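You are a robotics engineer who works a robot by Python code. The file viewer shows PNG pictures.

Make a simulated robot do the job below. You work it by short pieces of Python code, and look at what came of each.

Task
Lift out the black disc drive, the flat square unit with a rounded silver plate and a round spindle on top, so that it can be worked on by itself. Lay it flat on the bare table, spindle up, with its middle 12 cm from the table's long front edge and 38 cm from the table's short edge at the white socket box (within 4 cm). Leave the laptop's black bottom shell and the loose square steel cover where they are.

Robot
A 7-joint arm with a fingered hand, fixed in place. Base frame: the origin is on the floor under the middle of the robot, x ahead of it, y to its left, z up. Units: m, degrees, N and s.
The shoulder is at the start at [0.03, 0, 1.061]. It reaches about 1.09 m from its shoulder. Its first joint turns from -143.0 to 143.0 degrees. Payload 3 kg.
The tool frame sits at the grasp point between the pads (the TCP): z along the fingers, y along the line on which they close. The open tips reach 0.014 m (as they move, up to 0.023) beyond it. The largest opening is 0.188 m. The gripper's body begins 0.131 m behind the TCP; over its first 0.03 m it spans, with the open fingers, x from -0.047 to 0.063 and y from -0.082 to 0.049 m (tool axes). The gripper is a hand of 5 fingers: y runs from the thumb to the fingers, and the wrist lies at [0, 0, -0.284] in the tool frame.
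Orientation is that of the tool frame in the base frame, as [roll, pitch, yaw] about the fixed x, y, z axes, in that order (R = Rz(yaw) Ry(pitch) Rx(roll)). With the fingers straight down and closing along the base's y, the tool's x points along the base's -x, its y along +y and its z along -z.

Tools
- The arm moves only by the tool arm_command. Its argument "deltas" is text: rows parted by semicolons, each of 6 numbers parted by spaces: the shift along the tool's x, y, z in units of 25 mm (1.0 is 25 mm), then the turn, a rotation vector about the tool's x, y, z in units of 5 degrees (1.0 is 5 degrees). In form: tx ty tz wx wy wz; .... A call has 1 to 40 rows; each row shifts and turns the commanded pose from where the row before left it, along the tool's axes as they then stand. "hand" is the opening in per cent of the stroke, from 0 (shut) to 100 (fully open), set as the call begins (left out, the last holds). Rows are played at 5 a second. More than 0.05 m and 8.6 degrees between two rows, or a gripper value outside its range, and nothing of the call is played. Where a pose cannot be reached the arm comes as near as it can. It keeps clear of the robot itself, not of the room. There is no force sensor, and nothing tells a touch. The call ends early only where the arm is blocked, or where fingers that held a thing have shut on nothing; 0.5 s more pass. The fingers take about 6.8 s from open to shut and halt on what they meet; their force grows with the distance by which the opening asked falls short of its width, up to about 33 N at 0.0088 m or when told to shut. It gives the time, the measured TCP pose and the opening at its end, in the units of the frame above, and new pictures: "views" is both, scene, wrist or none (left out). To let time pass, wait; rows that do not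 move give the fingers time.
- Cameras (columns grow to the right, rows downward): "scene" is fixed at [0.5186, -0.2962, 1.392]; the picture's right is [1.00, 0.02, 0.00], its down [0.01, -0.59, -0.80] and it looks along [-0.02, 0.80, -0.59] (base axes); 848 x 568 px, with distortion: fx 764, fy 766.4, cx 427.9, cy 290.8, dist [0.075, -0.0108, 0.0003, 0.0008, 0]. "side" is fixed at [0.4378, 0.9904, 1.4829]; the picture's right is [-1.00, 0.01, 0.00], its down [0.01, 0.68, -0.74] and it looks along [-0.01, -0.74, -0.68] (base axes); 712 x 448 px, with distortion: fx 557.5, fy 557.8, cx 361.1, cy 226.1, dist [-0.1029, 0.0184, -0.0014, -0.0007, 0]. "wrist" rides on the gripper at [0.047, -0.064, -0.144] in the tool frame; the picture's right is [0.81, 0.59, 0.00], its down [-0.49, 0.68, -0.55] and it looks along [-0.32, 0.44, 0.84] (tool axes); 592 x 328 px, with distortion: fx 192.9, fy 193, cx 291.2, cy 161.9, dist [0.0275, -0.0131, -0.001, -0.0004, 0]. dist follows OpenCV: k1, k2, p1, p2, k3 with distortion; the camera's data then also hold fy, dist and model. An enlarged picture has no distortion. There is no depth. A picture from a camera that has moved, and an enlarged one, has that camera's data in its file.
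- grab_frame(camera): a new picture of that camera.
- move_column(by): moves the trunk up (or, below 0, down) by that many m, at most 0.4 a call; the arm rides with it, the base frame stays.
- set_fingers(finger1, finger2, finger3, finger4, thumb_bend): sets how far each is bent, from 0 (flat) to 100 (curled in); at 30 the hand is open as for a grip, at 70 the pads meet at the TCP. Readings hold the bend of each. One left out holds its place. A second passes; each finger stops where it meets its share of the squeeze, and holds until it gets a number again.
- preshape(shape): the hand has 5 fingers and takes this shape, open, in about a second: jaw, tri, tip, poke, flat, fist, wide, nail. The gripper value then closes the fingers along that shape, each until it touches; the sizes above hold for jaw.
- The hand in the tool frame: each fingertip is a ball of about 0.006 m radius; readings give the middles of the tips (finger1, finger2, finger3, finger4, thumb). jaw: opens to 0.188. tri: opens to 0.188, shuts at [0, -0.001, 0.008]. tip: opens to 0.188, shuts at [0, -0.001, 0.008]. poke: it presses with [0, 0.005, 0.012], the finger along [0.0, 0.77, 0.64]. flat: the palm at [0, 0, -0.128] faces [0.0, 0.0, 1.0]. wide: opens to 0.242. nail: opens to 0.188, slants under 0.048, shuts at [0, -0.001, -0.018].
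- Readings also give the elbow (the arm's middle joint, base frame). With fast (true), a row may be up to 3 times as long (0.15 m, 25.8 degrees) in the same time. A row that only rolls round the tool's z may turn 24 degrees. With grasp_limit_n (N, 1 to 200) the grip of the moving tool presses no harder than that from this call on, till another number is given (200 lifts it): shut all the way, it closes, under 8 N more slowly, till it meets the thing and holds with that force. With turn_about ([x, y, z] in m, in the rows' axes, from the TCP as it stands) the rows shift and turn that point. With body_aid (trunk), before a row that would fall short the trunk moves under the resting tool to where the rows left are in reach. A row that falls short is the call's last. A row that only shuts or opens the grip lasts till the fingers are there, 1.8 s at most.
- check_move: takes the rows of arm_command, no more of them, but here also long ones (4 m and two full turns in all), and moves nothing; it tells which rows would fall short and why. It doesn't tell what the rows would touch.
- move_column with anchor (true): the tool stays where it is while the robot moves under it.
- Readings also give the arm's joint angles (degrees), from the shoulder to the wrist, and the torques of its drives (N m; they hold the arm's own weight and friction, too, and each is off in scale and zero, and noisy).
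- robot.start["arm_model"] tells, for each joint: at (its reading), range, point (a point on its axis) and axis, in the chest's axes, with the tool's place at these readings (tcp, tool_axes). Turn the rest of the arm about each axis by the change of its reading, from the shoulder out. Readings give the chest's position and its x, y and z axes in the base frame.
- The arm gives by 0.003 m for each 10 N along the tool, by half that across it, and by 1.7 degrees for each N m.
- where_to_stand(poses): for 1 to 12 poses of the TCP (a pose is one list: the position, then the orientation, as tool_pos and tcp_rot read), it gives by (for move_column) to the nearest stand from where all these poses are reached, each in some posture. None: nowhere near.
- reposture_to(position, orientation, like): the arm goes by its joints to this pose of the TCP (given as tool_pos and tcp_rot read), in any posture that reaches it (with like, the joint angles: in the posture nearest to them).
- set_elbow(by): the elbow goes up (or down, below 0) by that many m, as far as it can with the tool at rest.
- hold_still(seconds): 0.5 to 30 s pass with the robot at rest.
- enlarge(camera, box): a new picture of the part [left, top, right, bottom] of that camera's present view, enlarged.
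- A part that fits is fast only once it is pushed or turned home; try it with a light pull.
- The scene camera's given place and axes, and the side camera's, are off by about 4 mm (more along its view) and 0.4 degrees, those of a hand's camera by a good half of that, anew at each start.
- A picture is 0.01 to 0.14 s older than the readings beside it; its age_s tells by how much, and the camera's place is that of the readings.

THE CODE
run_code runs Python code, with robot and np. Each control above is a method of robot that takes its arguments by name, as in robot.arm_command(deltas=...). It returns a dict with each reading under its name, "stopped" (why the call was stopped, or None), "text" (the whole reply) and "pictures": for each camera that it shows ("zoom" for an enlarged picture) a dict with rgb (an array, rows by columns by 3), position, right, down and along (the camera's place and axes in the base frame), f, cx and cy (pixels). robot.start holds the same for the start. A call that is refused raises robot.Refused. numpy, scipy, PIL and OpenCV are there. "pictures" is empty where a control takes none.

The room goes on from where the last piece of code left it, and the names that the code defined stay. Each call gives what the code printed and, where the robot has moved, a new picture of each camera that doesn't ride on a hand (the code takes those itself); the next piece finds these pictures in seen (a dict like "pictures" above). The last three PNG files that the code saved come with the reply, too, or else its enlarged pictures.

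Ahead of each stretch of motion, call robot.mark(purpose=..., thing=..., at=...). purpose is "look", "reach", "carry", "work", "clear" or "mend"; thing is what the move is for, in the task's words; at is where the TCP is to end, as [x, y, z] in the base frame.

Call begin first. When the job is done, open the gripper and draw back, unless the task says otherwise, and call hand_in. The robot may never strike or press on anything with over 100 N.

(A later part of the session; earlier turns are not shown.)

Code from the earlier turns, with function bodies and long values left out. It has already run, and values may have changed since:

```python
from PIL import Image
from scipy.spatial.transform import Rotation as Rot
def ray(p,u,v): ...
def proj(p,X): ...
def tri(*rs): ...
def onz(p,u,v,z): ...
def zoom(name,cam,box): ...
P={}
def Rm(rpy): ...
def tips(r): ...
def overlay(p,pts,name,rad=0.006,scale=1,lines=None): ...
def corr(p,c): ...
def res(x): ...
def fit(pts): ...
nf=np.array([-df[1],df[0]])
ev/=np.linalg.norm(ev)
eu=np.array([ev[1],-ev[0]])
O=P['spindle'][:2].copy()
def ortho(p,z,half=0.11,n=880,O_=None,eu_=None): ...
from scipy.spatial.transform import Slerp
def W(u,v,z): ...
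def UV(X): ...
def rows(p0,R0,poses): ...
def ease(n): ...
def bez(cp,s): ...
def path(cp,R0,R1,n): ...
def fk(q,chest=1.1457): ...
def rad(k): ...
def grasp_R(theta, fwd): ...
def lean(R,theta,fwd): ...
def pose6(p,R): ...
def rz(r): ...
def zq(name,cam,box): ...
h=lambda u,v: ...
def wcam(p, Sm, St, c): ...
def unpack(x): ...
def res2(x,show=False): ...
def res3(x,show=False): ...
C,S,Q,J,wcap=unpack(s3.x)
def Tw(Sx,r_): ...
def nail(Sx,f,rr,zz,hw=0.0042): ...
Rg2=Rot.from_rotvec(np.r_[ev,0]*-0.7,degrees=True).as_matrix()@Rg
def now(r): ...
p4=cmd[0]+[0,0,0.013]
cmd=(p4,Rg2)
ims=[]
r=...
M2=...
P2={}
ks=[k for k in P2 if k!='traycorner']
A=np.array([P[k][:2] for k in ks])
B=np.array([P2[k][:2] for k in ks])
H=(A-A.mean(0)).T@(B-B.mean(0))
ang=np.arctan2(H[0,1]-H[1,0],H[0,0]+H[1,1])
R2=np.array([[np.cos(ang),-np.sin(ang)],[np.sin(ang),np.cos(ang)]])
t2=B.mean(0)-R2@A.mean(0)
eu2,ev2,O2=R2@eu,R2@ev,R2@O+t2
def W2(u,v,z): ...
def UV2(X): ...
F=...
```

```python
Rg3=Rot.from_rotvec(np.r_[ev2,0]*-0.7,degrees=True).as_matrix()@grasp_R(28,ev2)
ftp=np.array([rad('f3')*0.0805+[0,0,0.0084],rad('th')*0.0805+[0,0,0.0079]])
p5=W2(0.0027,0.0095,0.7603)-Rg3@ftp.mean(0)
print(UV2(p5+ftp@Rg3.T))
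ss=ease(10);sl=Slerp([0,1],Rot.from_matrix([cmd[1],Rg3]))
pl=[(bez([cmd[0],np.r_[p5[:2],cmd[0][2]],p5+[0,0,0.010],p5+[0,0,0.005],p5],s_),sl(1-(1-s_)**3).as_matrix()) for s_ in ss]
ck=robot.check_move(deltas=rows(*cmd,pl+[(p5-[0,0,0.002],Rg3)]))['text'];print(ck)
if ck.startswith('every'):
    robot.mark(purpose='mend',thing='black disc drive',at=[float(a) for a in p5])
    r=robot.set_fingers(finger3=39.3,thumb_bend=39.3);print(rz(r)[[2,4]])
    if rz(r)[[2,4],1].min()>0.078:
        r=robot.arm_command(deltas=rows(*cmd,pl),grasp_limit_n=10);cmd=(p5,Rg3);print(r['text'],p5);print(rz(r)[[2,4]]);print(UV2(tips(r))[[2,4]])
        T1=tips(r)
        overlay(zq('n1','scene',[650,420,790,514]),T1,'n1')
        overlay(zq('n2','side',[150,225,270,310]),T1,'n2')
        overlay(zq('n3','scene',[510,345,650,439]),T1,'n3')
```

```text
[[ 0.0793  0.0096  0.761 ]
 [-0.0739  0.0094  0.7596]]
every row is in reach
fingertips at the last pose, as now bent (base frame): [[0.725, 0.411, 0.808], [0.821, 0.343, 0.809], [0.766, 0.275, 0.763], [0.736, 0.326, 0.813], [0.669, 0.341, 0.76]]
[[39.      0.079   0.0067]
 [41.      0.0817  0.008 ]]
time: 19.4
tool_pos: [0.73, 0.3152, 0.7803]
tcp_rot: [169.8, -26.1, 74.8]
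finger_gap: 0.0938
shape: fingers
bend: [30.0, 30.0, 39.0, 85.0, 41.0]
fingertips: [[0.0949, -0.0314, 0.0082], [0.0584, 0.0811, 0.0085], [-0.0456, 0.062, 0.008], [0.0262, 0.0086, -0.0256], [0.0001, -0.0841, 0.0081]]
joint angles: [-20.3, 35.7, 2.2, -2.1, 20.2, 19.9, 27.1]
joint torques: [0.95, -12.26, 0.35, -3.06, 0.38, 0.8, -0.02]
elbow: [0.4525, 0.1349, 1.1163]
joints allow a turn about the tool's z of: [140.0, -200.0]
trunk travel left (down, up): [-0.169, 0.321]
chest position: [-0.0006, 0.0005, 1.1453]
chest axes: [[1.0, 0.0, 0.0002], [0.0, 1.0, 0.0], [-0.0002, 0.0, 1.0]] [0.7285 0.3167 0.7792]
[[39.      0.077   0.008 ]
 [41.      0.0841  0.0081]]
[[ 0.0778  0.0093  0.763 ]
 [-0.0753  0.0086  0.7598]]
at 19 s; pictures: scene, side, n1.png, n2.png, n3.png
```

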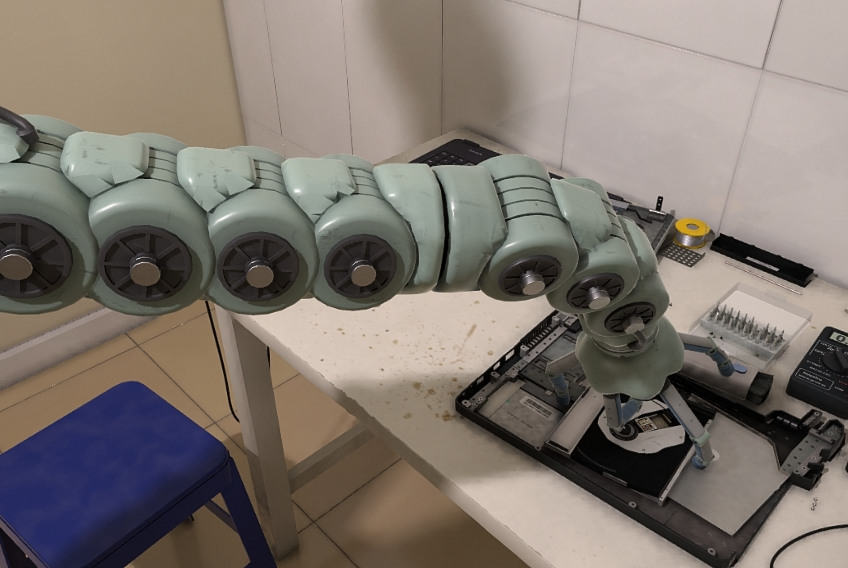

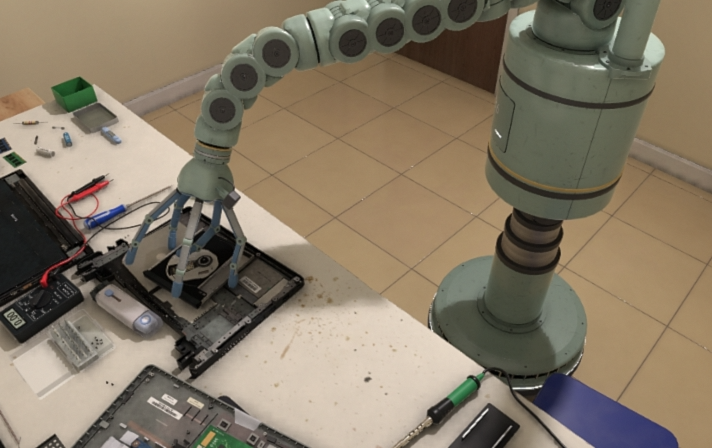

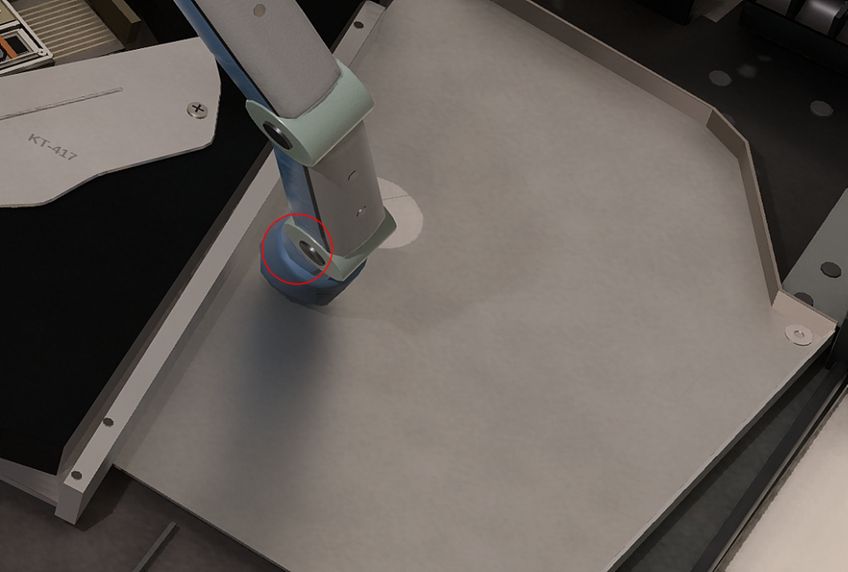

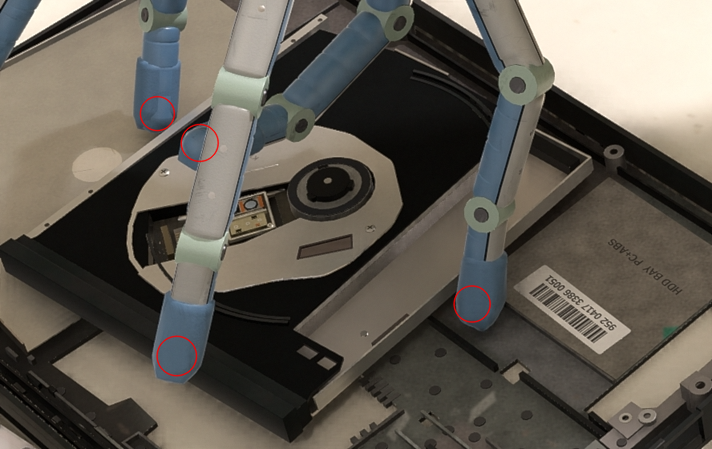

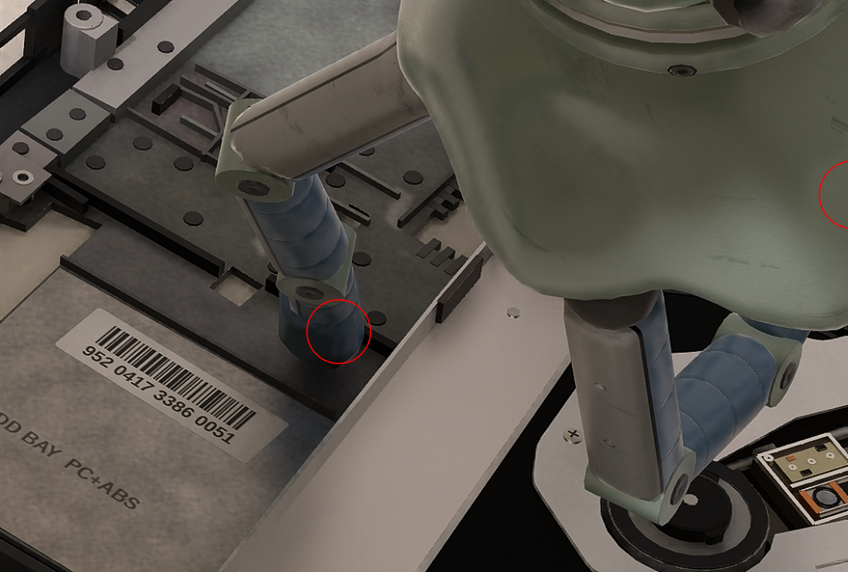

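```python
r=robot.set_fingers(finger3=42.6,thumb_bend=41.7);print(r['text']);print(rz(r)[[2,4]]);print(UV2(tips(r))[[2,4]])
def look(tag):
    T1=tips(r)[[2,4]]
    overlay(zq(tag+'1','scene',[650,420,790,514]),T1,tag+'1')
    overlay(zq(tag+'2','side',[150,225,270,310]),T1,tag+'2')
    overlay(zq(tag+'3','scene',[510,345,650,439]),T1,tag+'3')
look('p')
```

```text
time: 20.7
tool_pos: [0.7298, 0.3154, 0.7787]
tcp_rot: [169.8, -26.1, 74.8]
finger_gap: 0.0928
shape: fingers
bend: [30.0, 30.0, 43.0, 85.0, 41.0]
fingertips: [[0.0949, -0.0314, 0.0082], [0.0584, 0.0811, 0.0085], [-0.0412, 0.0567, 0.0084], [0.0262, 0.0086, -0.0256], [-0.0002, -0.0813, 0.0075]]
joint angles: [-20.3, 35.7, 2.2, -2.1, 20.2, 19.9, 27.0]
joint torques: [-0.01, -12.73, -0.71, -2.32, 0.55, 0.84, -0.02]
elbow: [0.4525, 0.1349, 1.1163]
trunk travel left (down, up): [-0.169, 0.321]
chest position: [-0.0005, 0.0004, 1.1453]
chest axes: [[1.0, 0.0, 0.0001], [0.0, 1.0, 0.0001], [-0.0001, -0.0001, 1.0]]
[[43.      0.0701  0.0084]
 [41.      0.0813  0.0075]]
[[ 0.0711  0.0118  0.7622]
 [-0.0728  0.0088  0.7591]]
at 21 s; pictures: scene, side, p1.png, p2.png, p3.png
```

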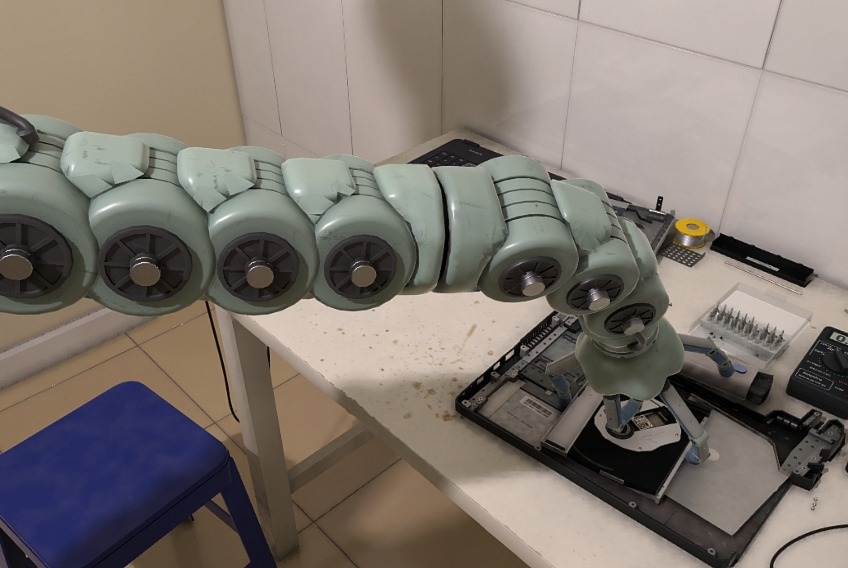

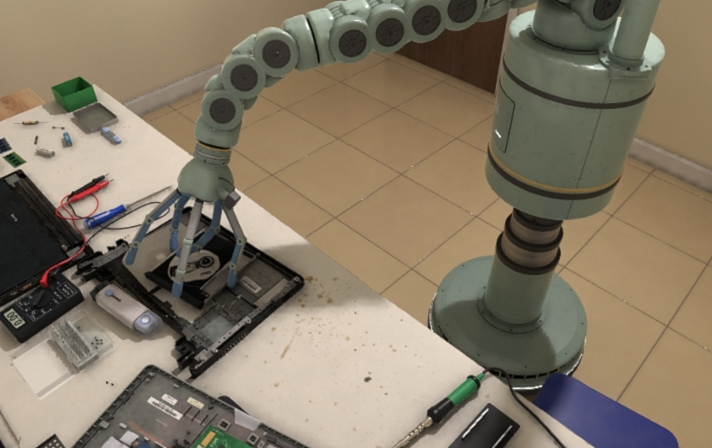

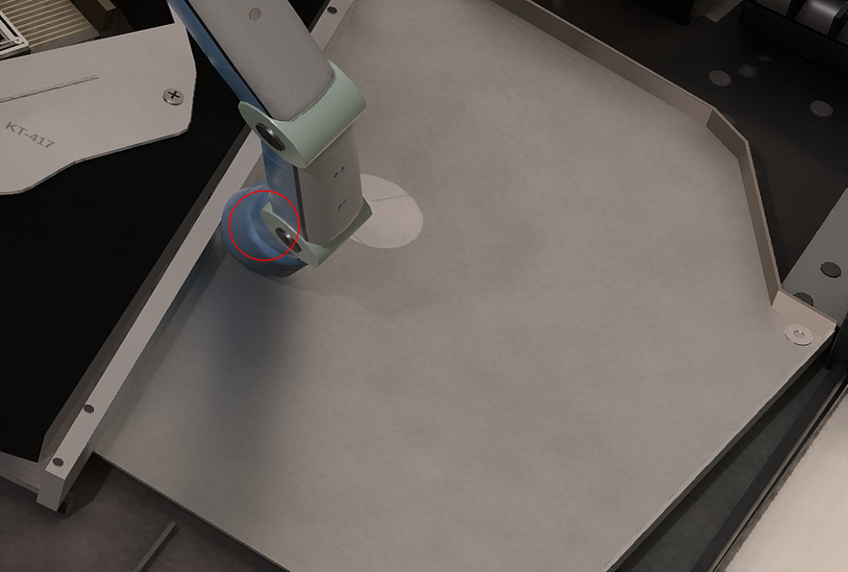

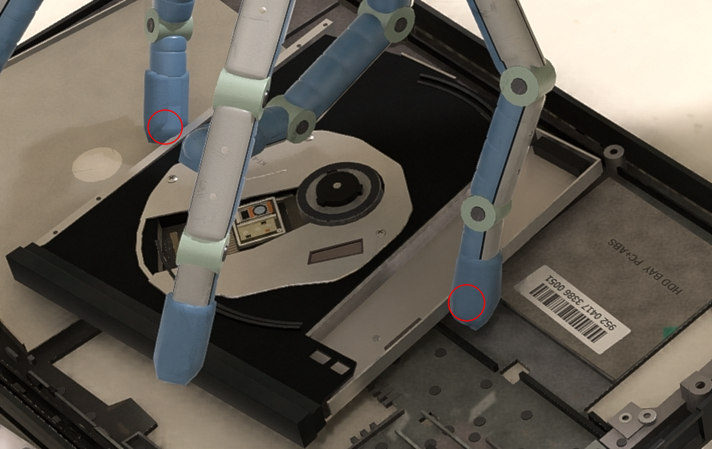

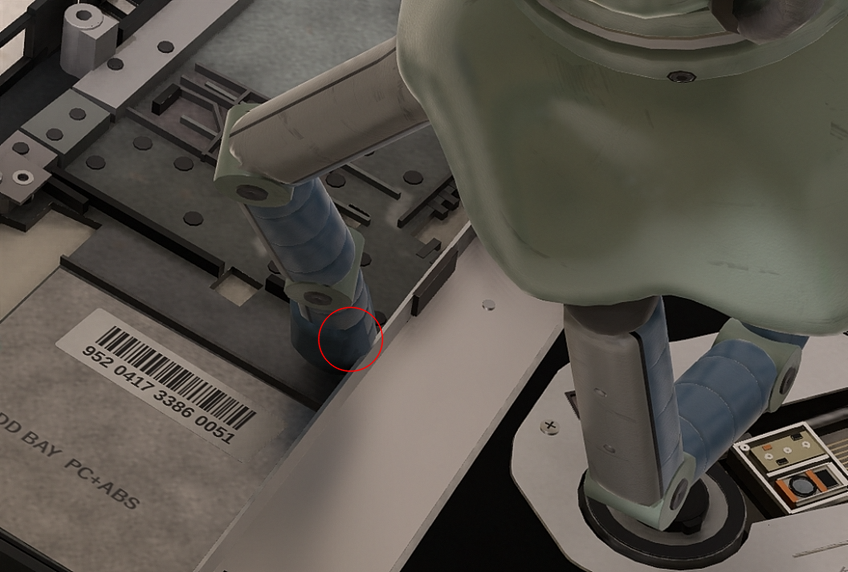

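```python
Rp=Rot.from_rotvec([0,0,np.arctan2(nf[1],nf[0])-np.arctan2(ev2[1],ev2[0])]).as_matrix()@Rg3
# goal again, with the refined cameras
zt=0.7484
fe=[onz(Q['b1'],85,291,zt),onz(Q['b1'],425,566,zt),onz(Q['b3'],610,566,zt),onz(Q['b3'],300,317,zt),onz(Q['c1'],305,3,zt),onz(Q['c1'],700,291,zt),onz(Q['b2'],610,442,zt),onz(Q['d2'],200,67,zt),onz(Q['d2'],700,430,zt)]
se=[onz(Q['b1'],85,291,zt),onz(Q['b1'],280,207,zt),onz(Q['b1'],600,71,zt),onz(Q['d1'],568,119,zt),onz(Q['d1'],190,277,zt)]
cf,df,_=fit(fe);cs,ds,_=fit(se);df*=np.sign(df[0]);ds*=np.sign(ds[0]);nf=np.array([-df[1],df[0]])
corner=cf+np.linalg.solve(np.c_[df,-ds],cs-cf)[0]*df;goal=corner+0.38*df+0.12*nf;print(corner,goal)
cen_t=Rg3.T@(W2(-0.0018,0.0105,0.7545)-cmd[0])
pp=np.r_[goal,zt]-Rp@cen_t;print(pp)
robot.mark(purpose='carry',thing='black disc drive',at=[float(a) for a in pp])
p6=cmd[0]+[0,0,0.009]
r=robot.arm_command(deltas=rows(*cmd,path([cmd[0],p6],Rg3,Rg3,5)));cmd=(p6,Rg3);print(r['text']);print(rz(r)[[2,4]]);print(UV2(tips(r))[[2,4]])
look('q')
```

```text
[0.0991 0.6583] [0.4529 0.475 ]
[0.4681 0.4841 0.7731]
time: 22.1
tool_pos: [0.7291, 0.3176, 0.7888]
tcp_rot: [170.1, -26.2, 74.8]
finger_gap: 0.091
shape: fingers
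bend: [30.0, 30.0, 42.0, 85.0, 42.0]
fingertips: [[0.0949, -0.0314, 0.0082], [0.0584, 0.0811, 0.0085], [-0.0418, 0.0577, 0.007], [0.0262, 0.0086, -0.0256], [0.0003, -0.0777, 0.0074]]
joint angles: [-20.1, 34.6, 2.0, -0.7, 20.5, 19.3, 26.1]
joint torques: [0.76, -16.11, 0.81, -3.97, 0.32, -0.01, 0.05]
elbow: [0.4544, 0.1385, 1.1348]
joints allow a turn about the tool's z of: [140.0, -200.0]
trunk travel left (down, up): [-0.169, 0.321]
chest position: [-0.0005, 0.0005, 1.1452]
chest axes: [[1.0, 0.0, 0.0001], [0.0, 1.0, 0.0], [-0.0001, 0.0, 1.0]]
[[42.      0.0712  0.007 ]
 [42.      0.0777  0.0074]]
[[ 0.0703  0.0124  0.7731]
 [-0.0714  0.0114  0.7704]]
at 22 s; pictures: scene, side, q1.png, q2.png, q3.png
```

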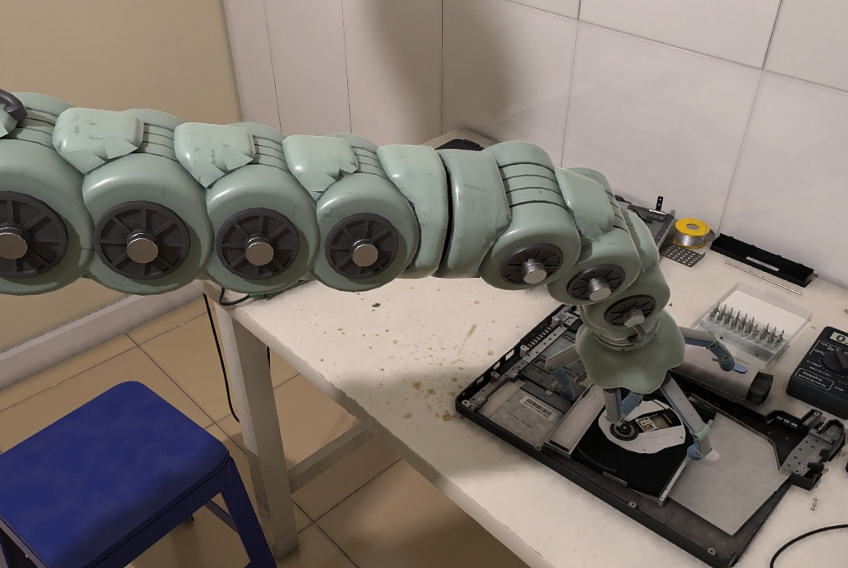

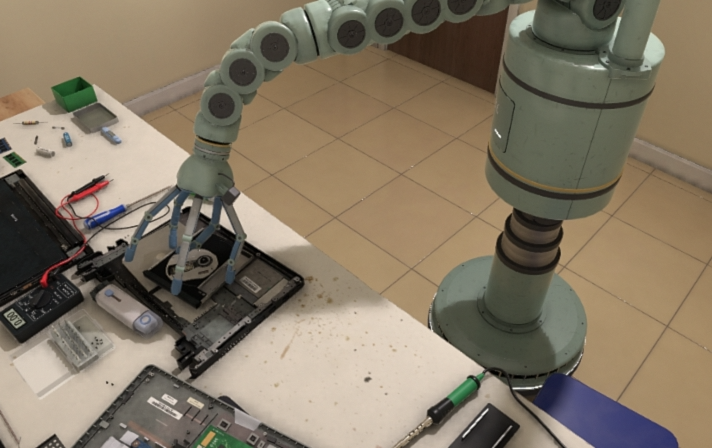

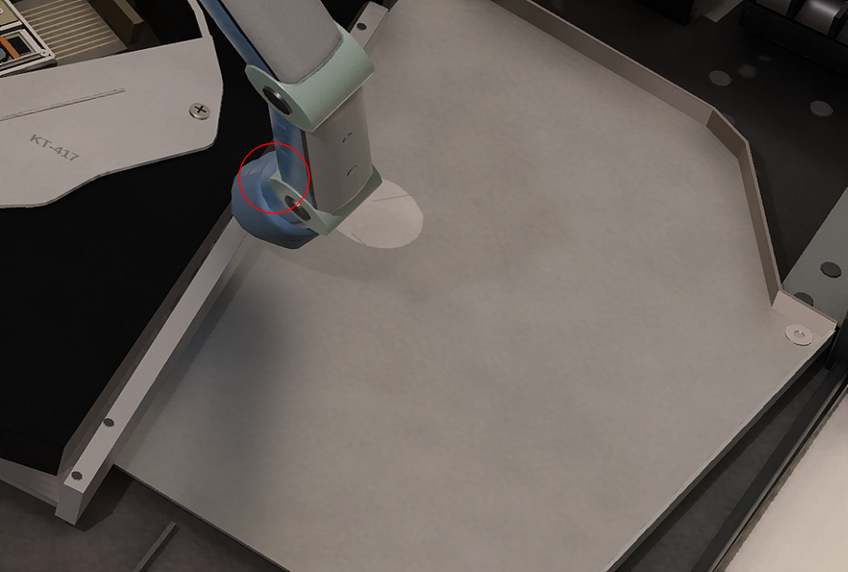

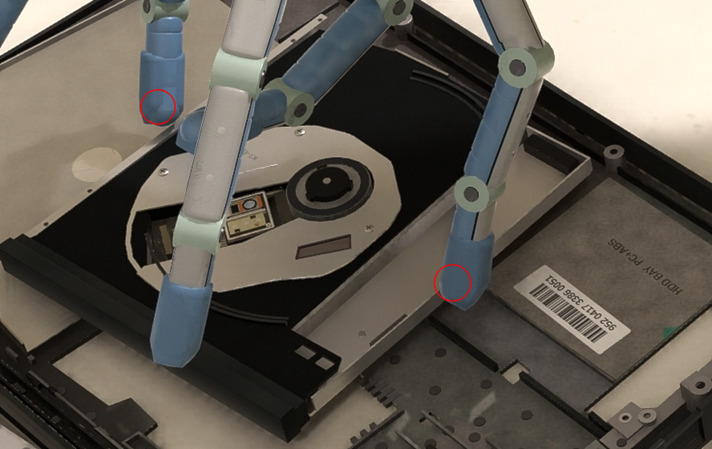

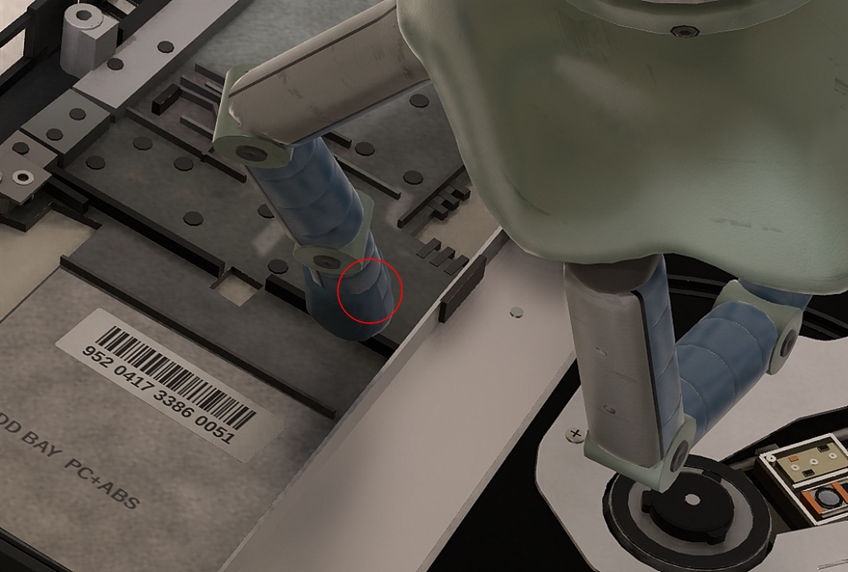

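```python
ims=[]
for i,t_ in enumerate((0.5,0.53,0.57,0.61,0.64,0.7)):
    r=robot.hold_still(seconds=t_);print(r['time'],r['tool_pos'],r['bend'],r['finger_gap'],r['joint torques'],rz(r)[[2,4]].ravel())
    wz=robot.enlarge(camera='side',box=[165,205,265,300])['pictures']['zoom'];ims.append(wz['rgb'][:,120:600]);print(wz['age_s'])
Image.fromarray(np.vstack([np.hstack(ims[:3]),np.hstack(ims[3:])])).save('wz.png')
```

```text
22.6 [0.7293, 0.3178, 0.7889] [30.0, 30.0, 42.0, 85.0, 42.0] 0.091 [1.11, -16.49, 0.55, -4.4, 0.42, 0.02, -0.05] [42.      0.0712  0.007  42.      0.0777  0.0074]
0.059
23.1 [0.7293, 0.3178, 0.7889] [30.0, 30.0, 42.0, 85.0, 42.0] 0.091 [1.04, -16.57, 0.31, -4.42, 0.39, -0.01, 0.0] [42.      0.0712  0.007  42.      0.0777  0.0074]
0.037
23.7 [0.7293, 0.3178, 0.7889] [30.0, 30.0, 42.0, 85.0, 42.0] 0.091 [0.88, -16.41, 0.61, -4.46, 0.39, 0.01, 0.0] [42.      0.0712  0.007  42.      0.0777  0.0074]
0.04
24.3 [0.7294, 0.3178, 0.789] [30.0, 30.0, 42.0, 85.0, 42.0] 0.091 [0.94, -15.87, 0.73, -4.42, 0.38, 0.07, 0.0] [42.      0.0712  0.007  42.      0.0777  0.0074]
0.042
24.9 [0.7293, 0.3178, 0.7889] [30.0, 30.0, 42.0, 85.0, 42.0] 0.091 [1.12, -16.61, 0.48, -4.39, 0.41, 0.0, -0.03] [42.      0.0712  0.007  42.      0.0777  0.0074]
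0.044
25.6 [0.7293, 0.3178, 0.7889] [30.0, 30.0, 42.0, 85.0, 42.0] 0.091 [1.04, -16.45, 0.52, -4.46, 0.42, -0.05, 0.0] [42.      0.0712  0.007  42.      0.0777  0.0074]
0.08
at 26 s; pictures: scene, side, wz.png
```

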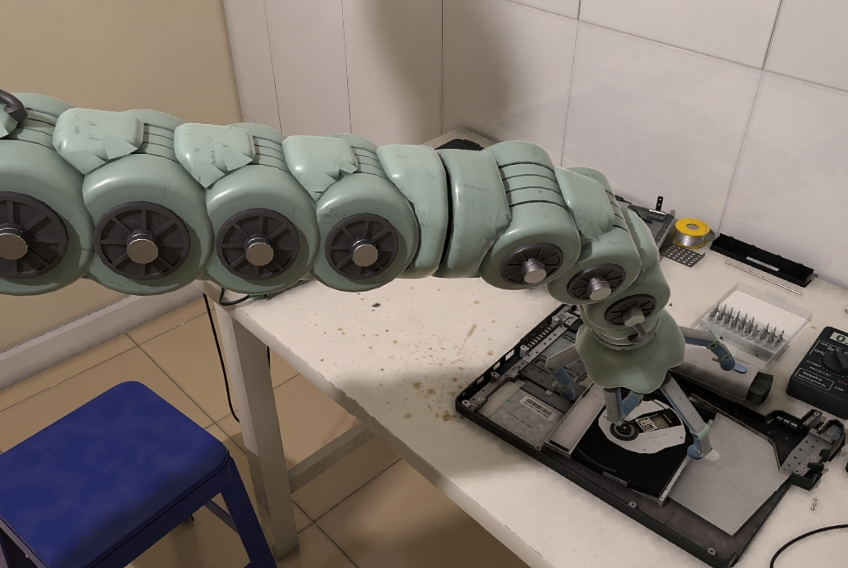

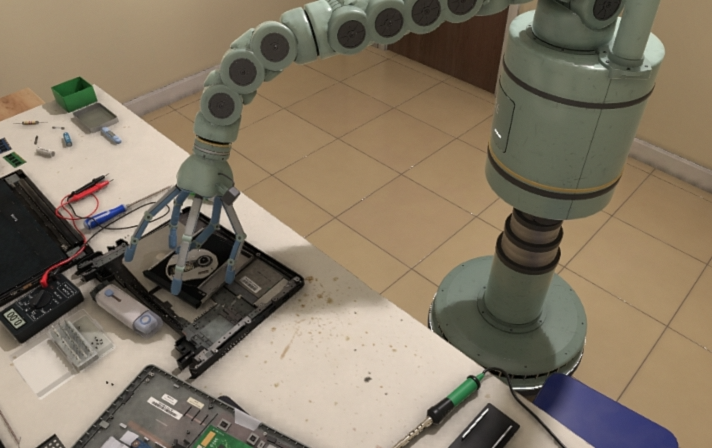

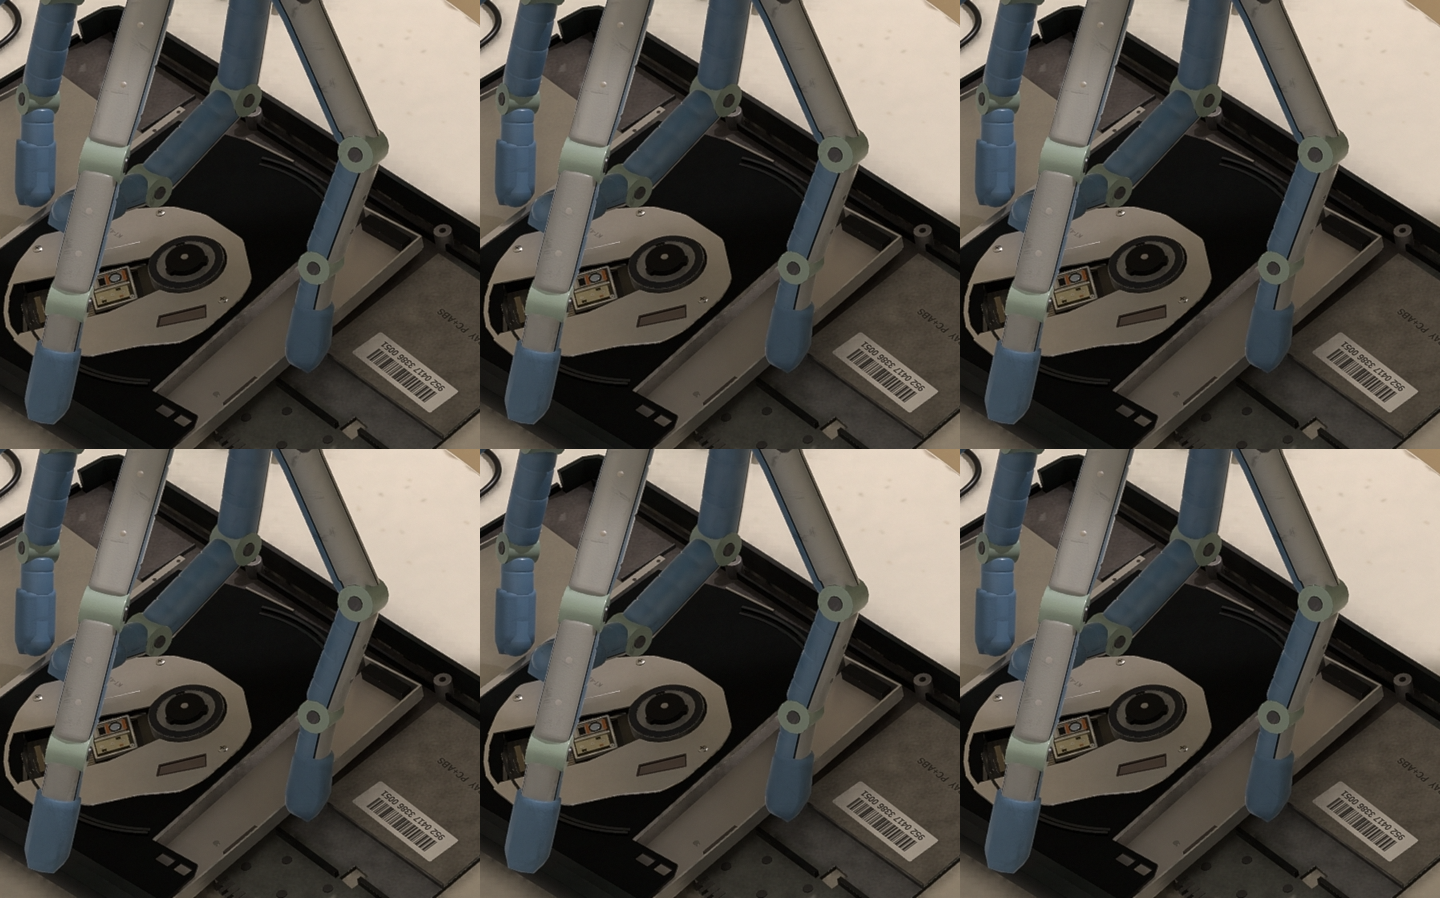

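```python
def capRZ(n,pose,f,uv,j):
    o,d=ray(Q[n],*uv);p,R=pose;o=R.T@(o-p);d=R.T@d;a=np.cross([0,0,1],rad(f));w=np.sign(a@o)*wcap[j]
    X=o+d*(w-a@o)/(a@d);return np.array([X@rad(f),X[2]])*1000
def ps(p,e):return np.array(p),Rm(e)
obs=[('f3',ps([0.7322,0.3096,0.8122],[170.6,-26.4,71.1]),'th',(325.5,37.5),(288,192),(88.4,7.5),37),
('h2',ps([0.7337,0.3097,0.8128],[170.5,-26.5,71.2]),'th',(436,188),(402,290),(79.9,7.6),39.3),
('i2',ps([0.7320,0.3116,0.7836],[170.0,-26.2,71.6]),'th',(507,80),(463,207),(81.1,7.9),39.3),
('k2',ps([0.7317,0.3113,0.7845],[169.9,-26.0,71.6]),'th',(500,81),(432,191),(63,7.6),44.5),
('k4',ps([0.7343,0.3108,0.7855],[169.9,-26.0,71.6]),'th',(399,88),(336,223),(74.5,8.4),44.5),
('m2',ps([0.7322,0.3107,0.795],[170,-26.1,71.4]),'th',(542,68),(482,181),(66.6,8),44.5),
('n2',ps([0.7293,0.316,0.7795],[169.8,-26.1,74.8]),'th',(518,84),(481,215),(84.1,8.1),39.3),
('p2',ps([0.7293,0.316,0.779],[169.8,-26.1,74.8]),'th',(519,86),(477,214),(81.3,7.5),41.7),
('q2',ps([0.7291,0.3172,0.7885],[170,-26.2,74.8]),'th',(518,68),(470,194),(77.7,7.4),41.7),
('q2',ps([0.7291,0.3172,0.7885],[170,-26.2,74.8]),'f4',(398,6),(301,110),(-27.6,-25.6),85),
('f1',ps([0.7322,0.3096,0.8122],[170.6,-26.4,71.1]),'f3',(596,382),(627,465),(84.7,8.3),37),
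('h1',ps([0.7337,0.3097,0.8128],[170.5,-26.5,71.2]),'f3',(601,380),(625,460),(80.6,8.5),39.3),
('i1',ps([0.7320,0.3116,0.7836],[170.0,-26.2,71.6]),'f3',(270,147),(314,273),(80.6,8.5),39.3),
('k1',ps([0.7317,0.3113,0.7845],[169.9,-26.0,71.6]),'f3',(270,141),(299,252),(71.4,7.0),44.5),
('m1',ps([0.7322,0.3107,0.795],[170,-26.1,71.4]),'f3',(495,126),(495,206),(55.7,8.5),44.5),
('n1',ps([0.7293,0.316,0.7795],[169.8,-26.1,74.8]),'f3',(276,134),(312,251),(77,8),39.3),
('p1',ps([0.7293,0.316,0.779],[169.8,-26.1,74.8]),'f3',(269,136),(288,238),(70.1,8.4),42.6),
('q1',ps([0.7291,0.3172,0.7885],[170,-26.2,74.8]),'f3',(276,99),(297,207),(71.2,7.0),42.6)]
for n,po,f,m,d,t,num in obs:
    m=capRZ(n,po,f,m,0);d=capRZ(n,po,f,d,1);t=np.array(t)
    an=lambda v:round(np.degrees(np.arctan2(-v[0],v[1])),1)
    print(n,f,num,m.round(1),d.round(1),t,'mid link',an(d-m),round(np.linalg.norm(d-m),1),'distal',an(t-d),round(np.linalg.norm(t-d),1))
```

```text
f3 th 37 [ 84.2 -76.1] [ 83.9 -27.6] [88.4  7.5] mid link 0.5 48.4 distal -7.4 35.4
h2 th 39.3 [ 84.2 -75.9] [ 79.9 -27.1] [79.9  7.6] mid link 5.0 49.0 distal 0.1 34.7
i2 th 39.3 [ 85.  -75.9] [ 80.6 -27.2] [81.1  7.9] mid link 5.1 48.9 distal -0.7 35.1
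k2 th 44.5 [ 82.7 -73.9] [ 68.8 -27.3] [63.   7.6] mid link 16.6 48.6 distal 9.5 35.4
k4 th 44.5 [ 83.6 -75.4] [ 74.7 -27.8] [74.5  8.4] mid link 10.6 48.4 distal 0.2 36.2
m2 th 44.5 [ 83.2 -74.5] [ 71.9 -26.9] [66.6  8. ] mid link 13.4 48.9 distal 8.6 35.3
n2 th 39.3 [ 84.1 -77. ] [ 81.7 -28.1] [84.1  8.1] mid link 2.8 48.9 distal -3.8 36.3
p2 th 41.7 [ 84.4 -76.8] [ 80.1 -28.3] [81.3  7.5] mid link 5.0 48.7 distal -1.9 35.8
q2 th 41.7 [ 85.8 -76.6] [ 79.2 -28.5] [77.7  7.4] mid link 7.8 48.5 distal 2.4 35.9
q2 f4 85 [ 46.  -60.6] [ 11.  -27.8] [-27.6 -25.6] mid link 46.8 48.0 distal 86.7 38.7
f1 f3 37 [ 82.3 -75.8] [ 91.7 -26.5] [84.7  8.3] mid link -10.8 50.2 distal 11.4 35.5
h1 f3 39.3 [ 82.  -75.6] [ 88.7 -22.7] [80.6  8.5] mid link -7.2 53.3 distal 14.5 32.2
i1 f3 39.3 [ 80.8 -71.9] [ 87. -23.] [80.6  8.5] mid link -7.2 49.4 distal 11.6 32.1
k1 f3 44.5 [ 81.  -72.8] [ 83.9 -24.8] [71.4  7. ] mid link -3.5 48.1 distal 21.5 34.2
m1 f3 44.5 [ 76.6 -71.4] [ 73.1 -22. ] [55.7  8.5] mid link 4.1 49.5 distal 29.7 35.1
n1 f3 39.3 [ 81.9 -75.4] [ 87.7 -27.9] [77  8] mid link -6.9 47.9 distal 16.6 37.4
p1 f3 42.6 [ 80.6 -72.7] [ 82.7 -24.8] [70.1  8.4] mid link -2.6 48.0 distal 20.8 35.5
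q1 f3 42.6 [ 79.8 -67.1] [ 82.6 -18.1] [71.2  7. ] mid link -3.3 49.1 distal 24.5 27.6
at 26 s; pictures: none, as the robot has not moved
```

```python
def pinch_pose(tR,tL,XR,XL,theta):
    # tool-frame tips tR (rail side), tL onto the line XL->XR, middles matched; tool z leans by theta
    a=(tR-tL)/np.linalg.norm(tR-tL);z=np.array([0,0,1.]);b=z-a*(a@z);b/=np.linalg.norm(b)
    A=(XR-XL)/np.linalg.norm(XR-XL);f=np.cross([0,0,1.],A);f/=np.linalg.norm(f);dn=np.cross(f,A)
    if dn[2]>0:dn=-dn
    th=np.radians(theta);B=dn*np.cos(th)+f*np.sin(th)
    R=np.c_[A,B,np.cross(A,B)]@np.c_[a,b,np.cross(a,b)].T
    return (XR+XL)/2-R@(tR+tL)/2,R
tR=rad('f2')*0.113+[0,0,0.0005];tL=rad('f4')*0.036+[0,0,0.0084]
pgn,Rn=pinch_pose(tR,tL,W2(0.075,0.0105,0.7615),W2(-0.0688,0.0105,0.7602),25)
phn=pgn+[0,0,0.05]
print(pgn,UV2(pgn),Rot.from_matrix(Rn).as_euler('xyz',degrees=True))
ss=ease(14);sl=Slerp([0,1],Rot.from_matrix([cmd[1],Rn]))
pl=[(bez([cmd[0],cmd[0]+[0,0,0.04],phn],s_),sl(s_).as_matrix()) for s_ in ss]
ft=np.array(r['fingertips'])
print(np.array([(p+ft@R.T)[:,2].min() for p,R in pl]),max(Rot.from_matrix(a[1].T@b[1]).magnitude()*57.3 for a,b in zip(pl,pl[1:])))
ck=robot.check_move(deltas=rows(*cmd,pl+[(pgn-[0,0,0.003],Rn)]))['text'];print(ck)
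for th_ in(22,23,24):
    a,b=pinch_pose(tR,tL,W2(0.075,0.0105,0.7615),W2(-0.0688,0.0105,0.7602),th_);print(th_,robot.check_move(deltas=rows(*cmd,pl+[(a-[0,0,0.003],b)]))['text'][:60])
```

```text
[0.6939 0.3354 0.7735] [[-0.0366  0.0228  0.7735]] [-160.2484  -15.8462    8.0477]
[0.7713 0.7749 0.7773 0.78   0.7827 0.785  0.7867 0.7878 0.7884 0.7884
 0.7881 0.7876 0.7872 0.787 ] 6.680606074325282
every row is in reach
fingertips at the last pose, as now bent (base frame): [[0.78, 0.379, 0.8], [0.77, 0.271, 0.754], [0.669, 0.278, 0.734], [0.716, 0.32, 0.799], [0.679, 0.409, 0.789]]
22 would fall short: row 15 (row 15: joint 2 at its end (1 is a
23 every row is in reach
fingertips at the last pose, as now be
24 every row is in reach
fingertips at the last pose, as now be
at 26 s; pictures: scene, side
```

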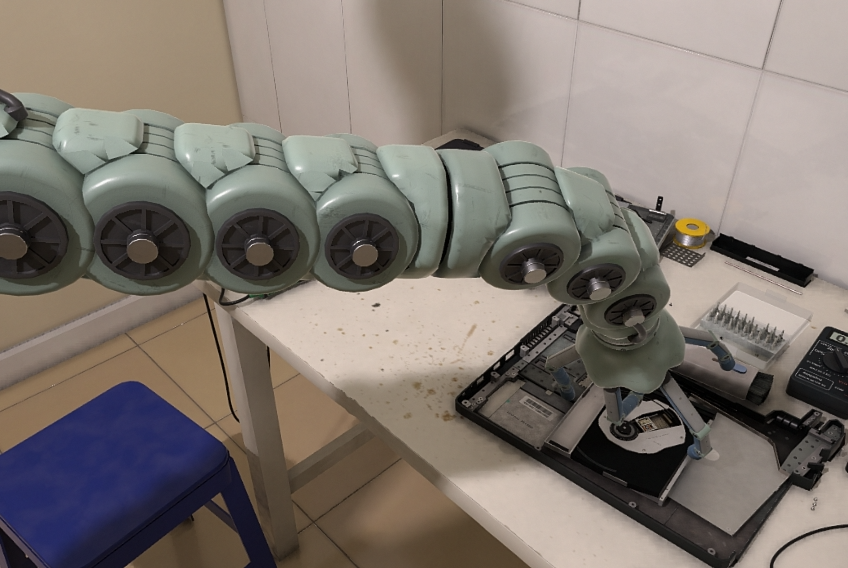

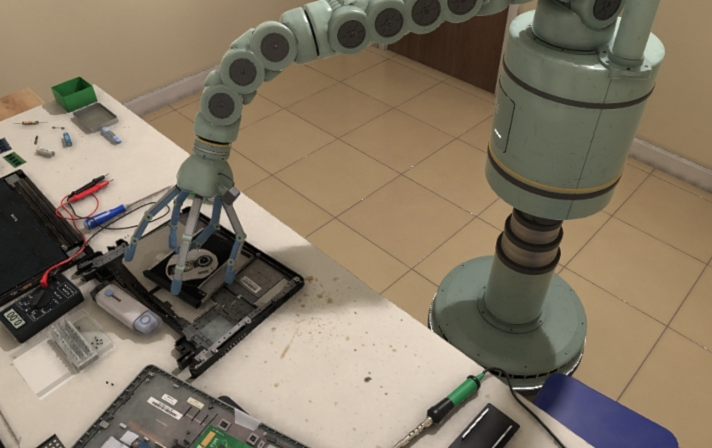

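```python
robot.mark(purpose='mend',thing='black disc drive',at=[float(a) for a in pgn])
r=robot.arm_command(deltas=rows(*cmd,pl),grasp_limit_n=24);cmd=(phn,Rn);print(rz(r))
r=robot.set_fingers(finger2=21.3,finger3=85,finger4=55.8,thumb_bend=30);print(rz(r))
r=robot.hold_still(seconds=0.5);print(r['text'],phn);print(rz(r));print(UV2(tips(r)))
T1=tips(r)
overlay(zq('r1','scene',[520,300,780,490]),T1,'r1')
overlay(zq('r2','side',[130,170,300,300]),T1,'r2')
```

```text
[[30.      0.1     0.0082]
 [30.      0.0999  0.0085]
 [42.      0.0712  0.007 ]
 [85.     -0.0276 -0.0256]
 [43.      0.0758  0.0083]]
[[30.      0.1     0.0082]
 [21.      0.1143  0.0024]
 [68.      0.0143  0.0004]
 [66.      0.0188  0.0028]
 [36.      0.0892  0.01  ]]
time: 30.5
tool_pos: [0.6946, 0.3355, 0.8238]
tcp_rot: [-160.5, -15.8, 7.9]
finger_gap: 0.1024
shape: fingers
bend: [30.0, 21.0, 78.0, 56.0, 32.0]
fingertips: [[0.0949, -0.0314, 0.0082], [0.067, 0.0926, 0.0024], [0.0057, -0.0072, -0.0132], [-0.0378, -0.0125, 0.0082], [-0.0005, -0.1003, 0.0092]]
joint angles: [-29.8, 31.6, 7.4, 1.8, 21.4, 20.5, 87.1]
joint torques: [0.91, -16.33, 0.62, -4.35, 0.41, 0.06, 0.0]
elbow: [0.4454, 0.1588, 1.1809]
trunk travel left (down, up): [-0.169, 0.321]
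chest position: [-0.0004, 0.0005, 1.1452]
chest axes: [[1.0, 0.0, 0.0], [0.0, 1.0, 0.0], [0.0, 0.0, 1.0]] [0.6939 0.3354 0.8235]
[[30.      0.1     0.0082]
 [21.      0.1143  0.0024]
 [78.     -0.0092 -0.0132]
 [56.      0.0398  0.0082]
 [32.      0.1003  0.0092]]
[[ 0.0075  0.109   0.8523]
 [ 0.0767  0.0109  0.8101]
 [-0.0367  0.026   0.8396]
 [-0.0718  0.0095  0.8101]
 [-0.1084  0.0892  0.8475]]
at 30 s; pictures: scene, side, r1.png, r2.png
```

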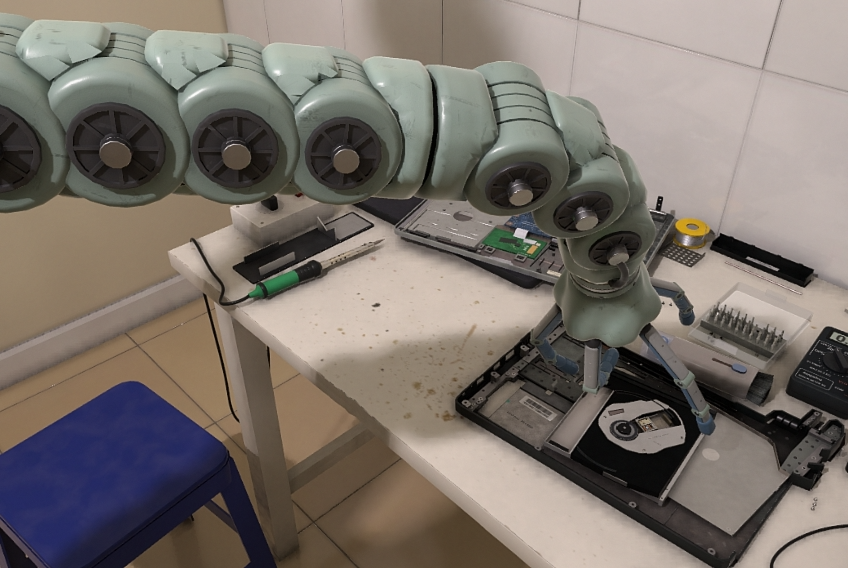

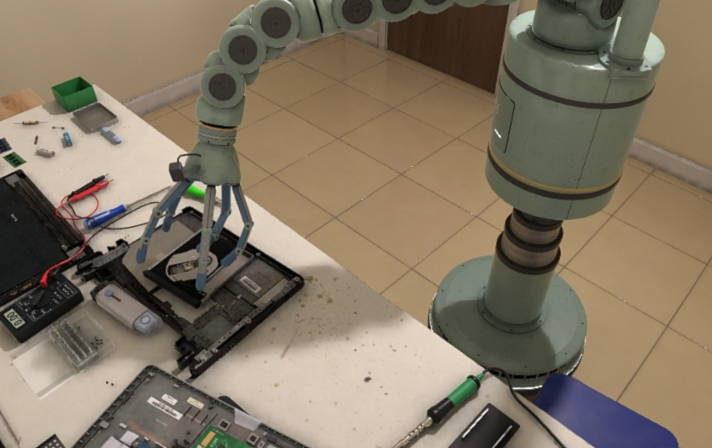

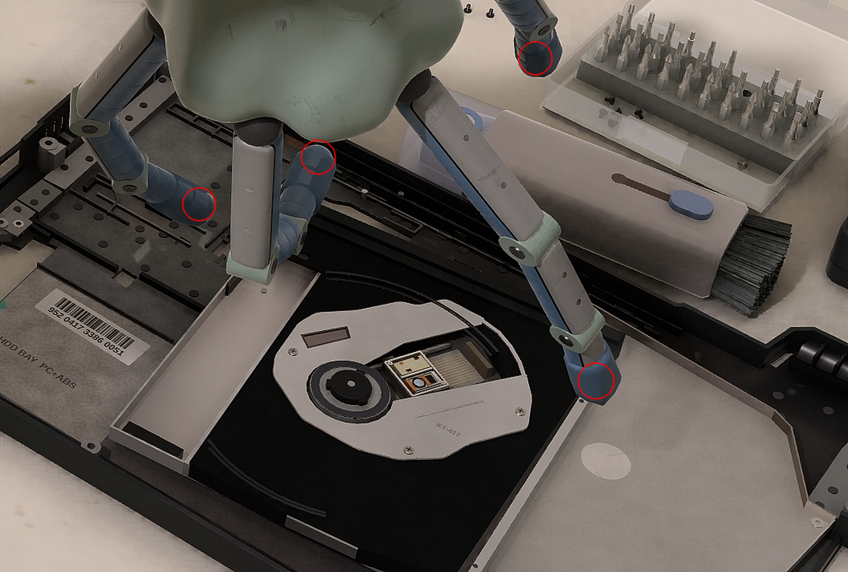

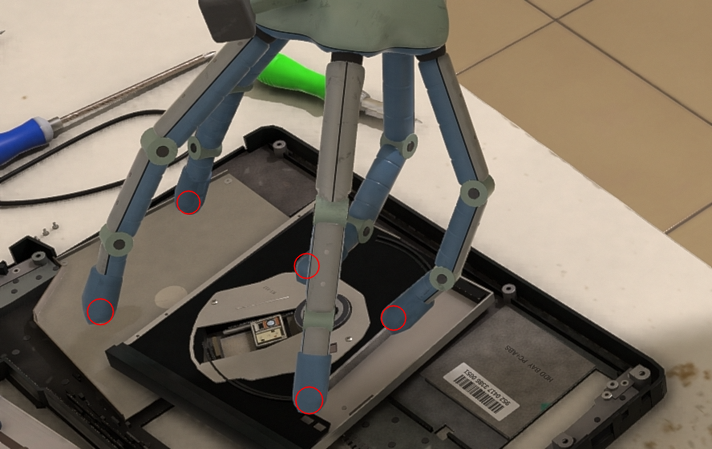

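```python
ft=np.array(r['fingertips'])
p7,R7=pinch_pose(ft[1],ft[3],W2(0.0028+0.0743,0.0100,0.7619),W2(0.0028-0.0743,0.0090,0.7601),24.5)
print(UV2(p7+ft@R7.T))
pl=path([cmd[0],p7+[0,0,0.03],p7+[0,0,0.01],p7],cmd[1],R7,10)
ck=robot.check_move(deltas=rows(*cmd,pl))['text'];print(ck)
def look(tag,idx=(1,3)):
    T1=tips(r)[list(idx)]
    overlay(zq(tag+'1','scene',[650,420,790,514]),T1,tag+'1')
    overlay(zq(tag+'2','side',[150,225,270,310]),T1,tag+'2')
    overlay(zq(tag+'3','scene',[510,345,650,439]),T1,tag+'3')
if ck.startswith('every'):
    robot.mark(purpose='mend',thing='black disc drive',at=[float(a) for a in p7])
    r=robot.arm_command(deltas=rows(*cmd,pl));cmd=(p7,R7);print(r['text'],p7);print(rz(r));print(UV2(tips(r)))
    look('s')
```

```text
[[ 0.0076  0.1085  0.8027]
 [ 0.0771  0.01    0.7619]
 [-0.0367  0.0255  0.79  ]
 [-0.0715  0.009   0.7601]
 [-0.1083  0.089   0.7967]]
every row is in reach
fingertips at the last pose, as now bent (base frame): [[0.781, 0.378, 0.803], [0.779, 0.258, 0.763], [0.696, 0.338, 0.791], [0.658, 0.343, 0.761], [0.675, 0.43, 0.797]]
time: 32.9
tool_pos: [0.6953, 0.3346, 0.7748]
tcp_rot: [-161.0, -16.1, 7.6]
finger_gap: 0.1079
shape: fingers
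bend: [30.0, 21.0, 85.0, 55.0, 30.0]
fingertips: [[0.0949, -0.0314, 0.0082], [0.067, 0.0926, 0.0024], [0.0165, -0.0228, -0.0261], [-0.0388, -0.0134, 0.0068], [-0.0004, -0.109, 0.0063]]
joint angles: [-25.4, 34.2, 4.0, 0.2, 20.7, 19.7, 89.5]
joint torques: [1.14, -16.75, 0.57, -4.35, 0.46, 0.07, -0.04]
elbow: [0.4458, 0.1555, 1.1364]
joints allow a turn about the tool's z of: [80.0, -270.0]
trunk travel left (down, up): [-0.169, 0.321]
chest position: [-0.0003, 0.0005, 1.1455]
chest axes: [[1.0, 0.0, 0.0], [0.0, 1.0, 0.0], [0.0, 0.0, 1.0]] [0.6945 0.335  0.7742]
[[30.      0.1     0.0082]
 [21.      0.1143  0.0024]
 [85.     -0.0281 -0.0261]
 [55.      0.041   0.0068]
 [30.      0.109   0.0063]]
[[ 0.0089  0.1084  0.8035]
 [ 0.0779  0.0097  0.7622]
 [-0.0388  0.0372  0.8102]
 [-0.072   0.0087  0.7621]
 [-0.1131  0.0938  0.8031]]
at 33 s; pictures: scene, side, s1.png, s2.png, s3.png
```

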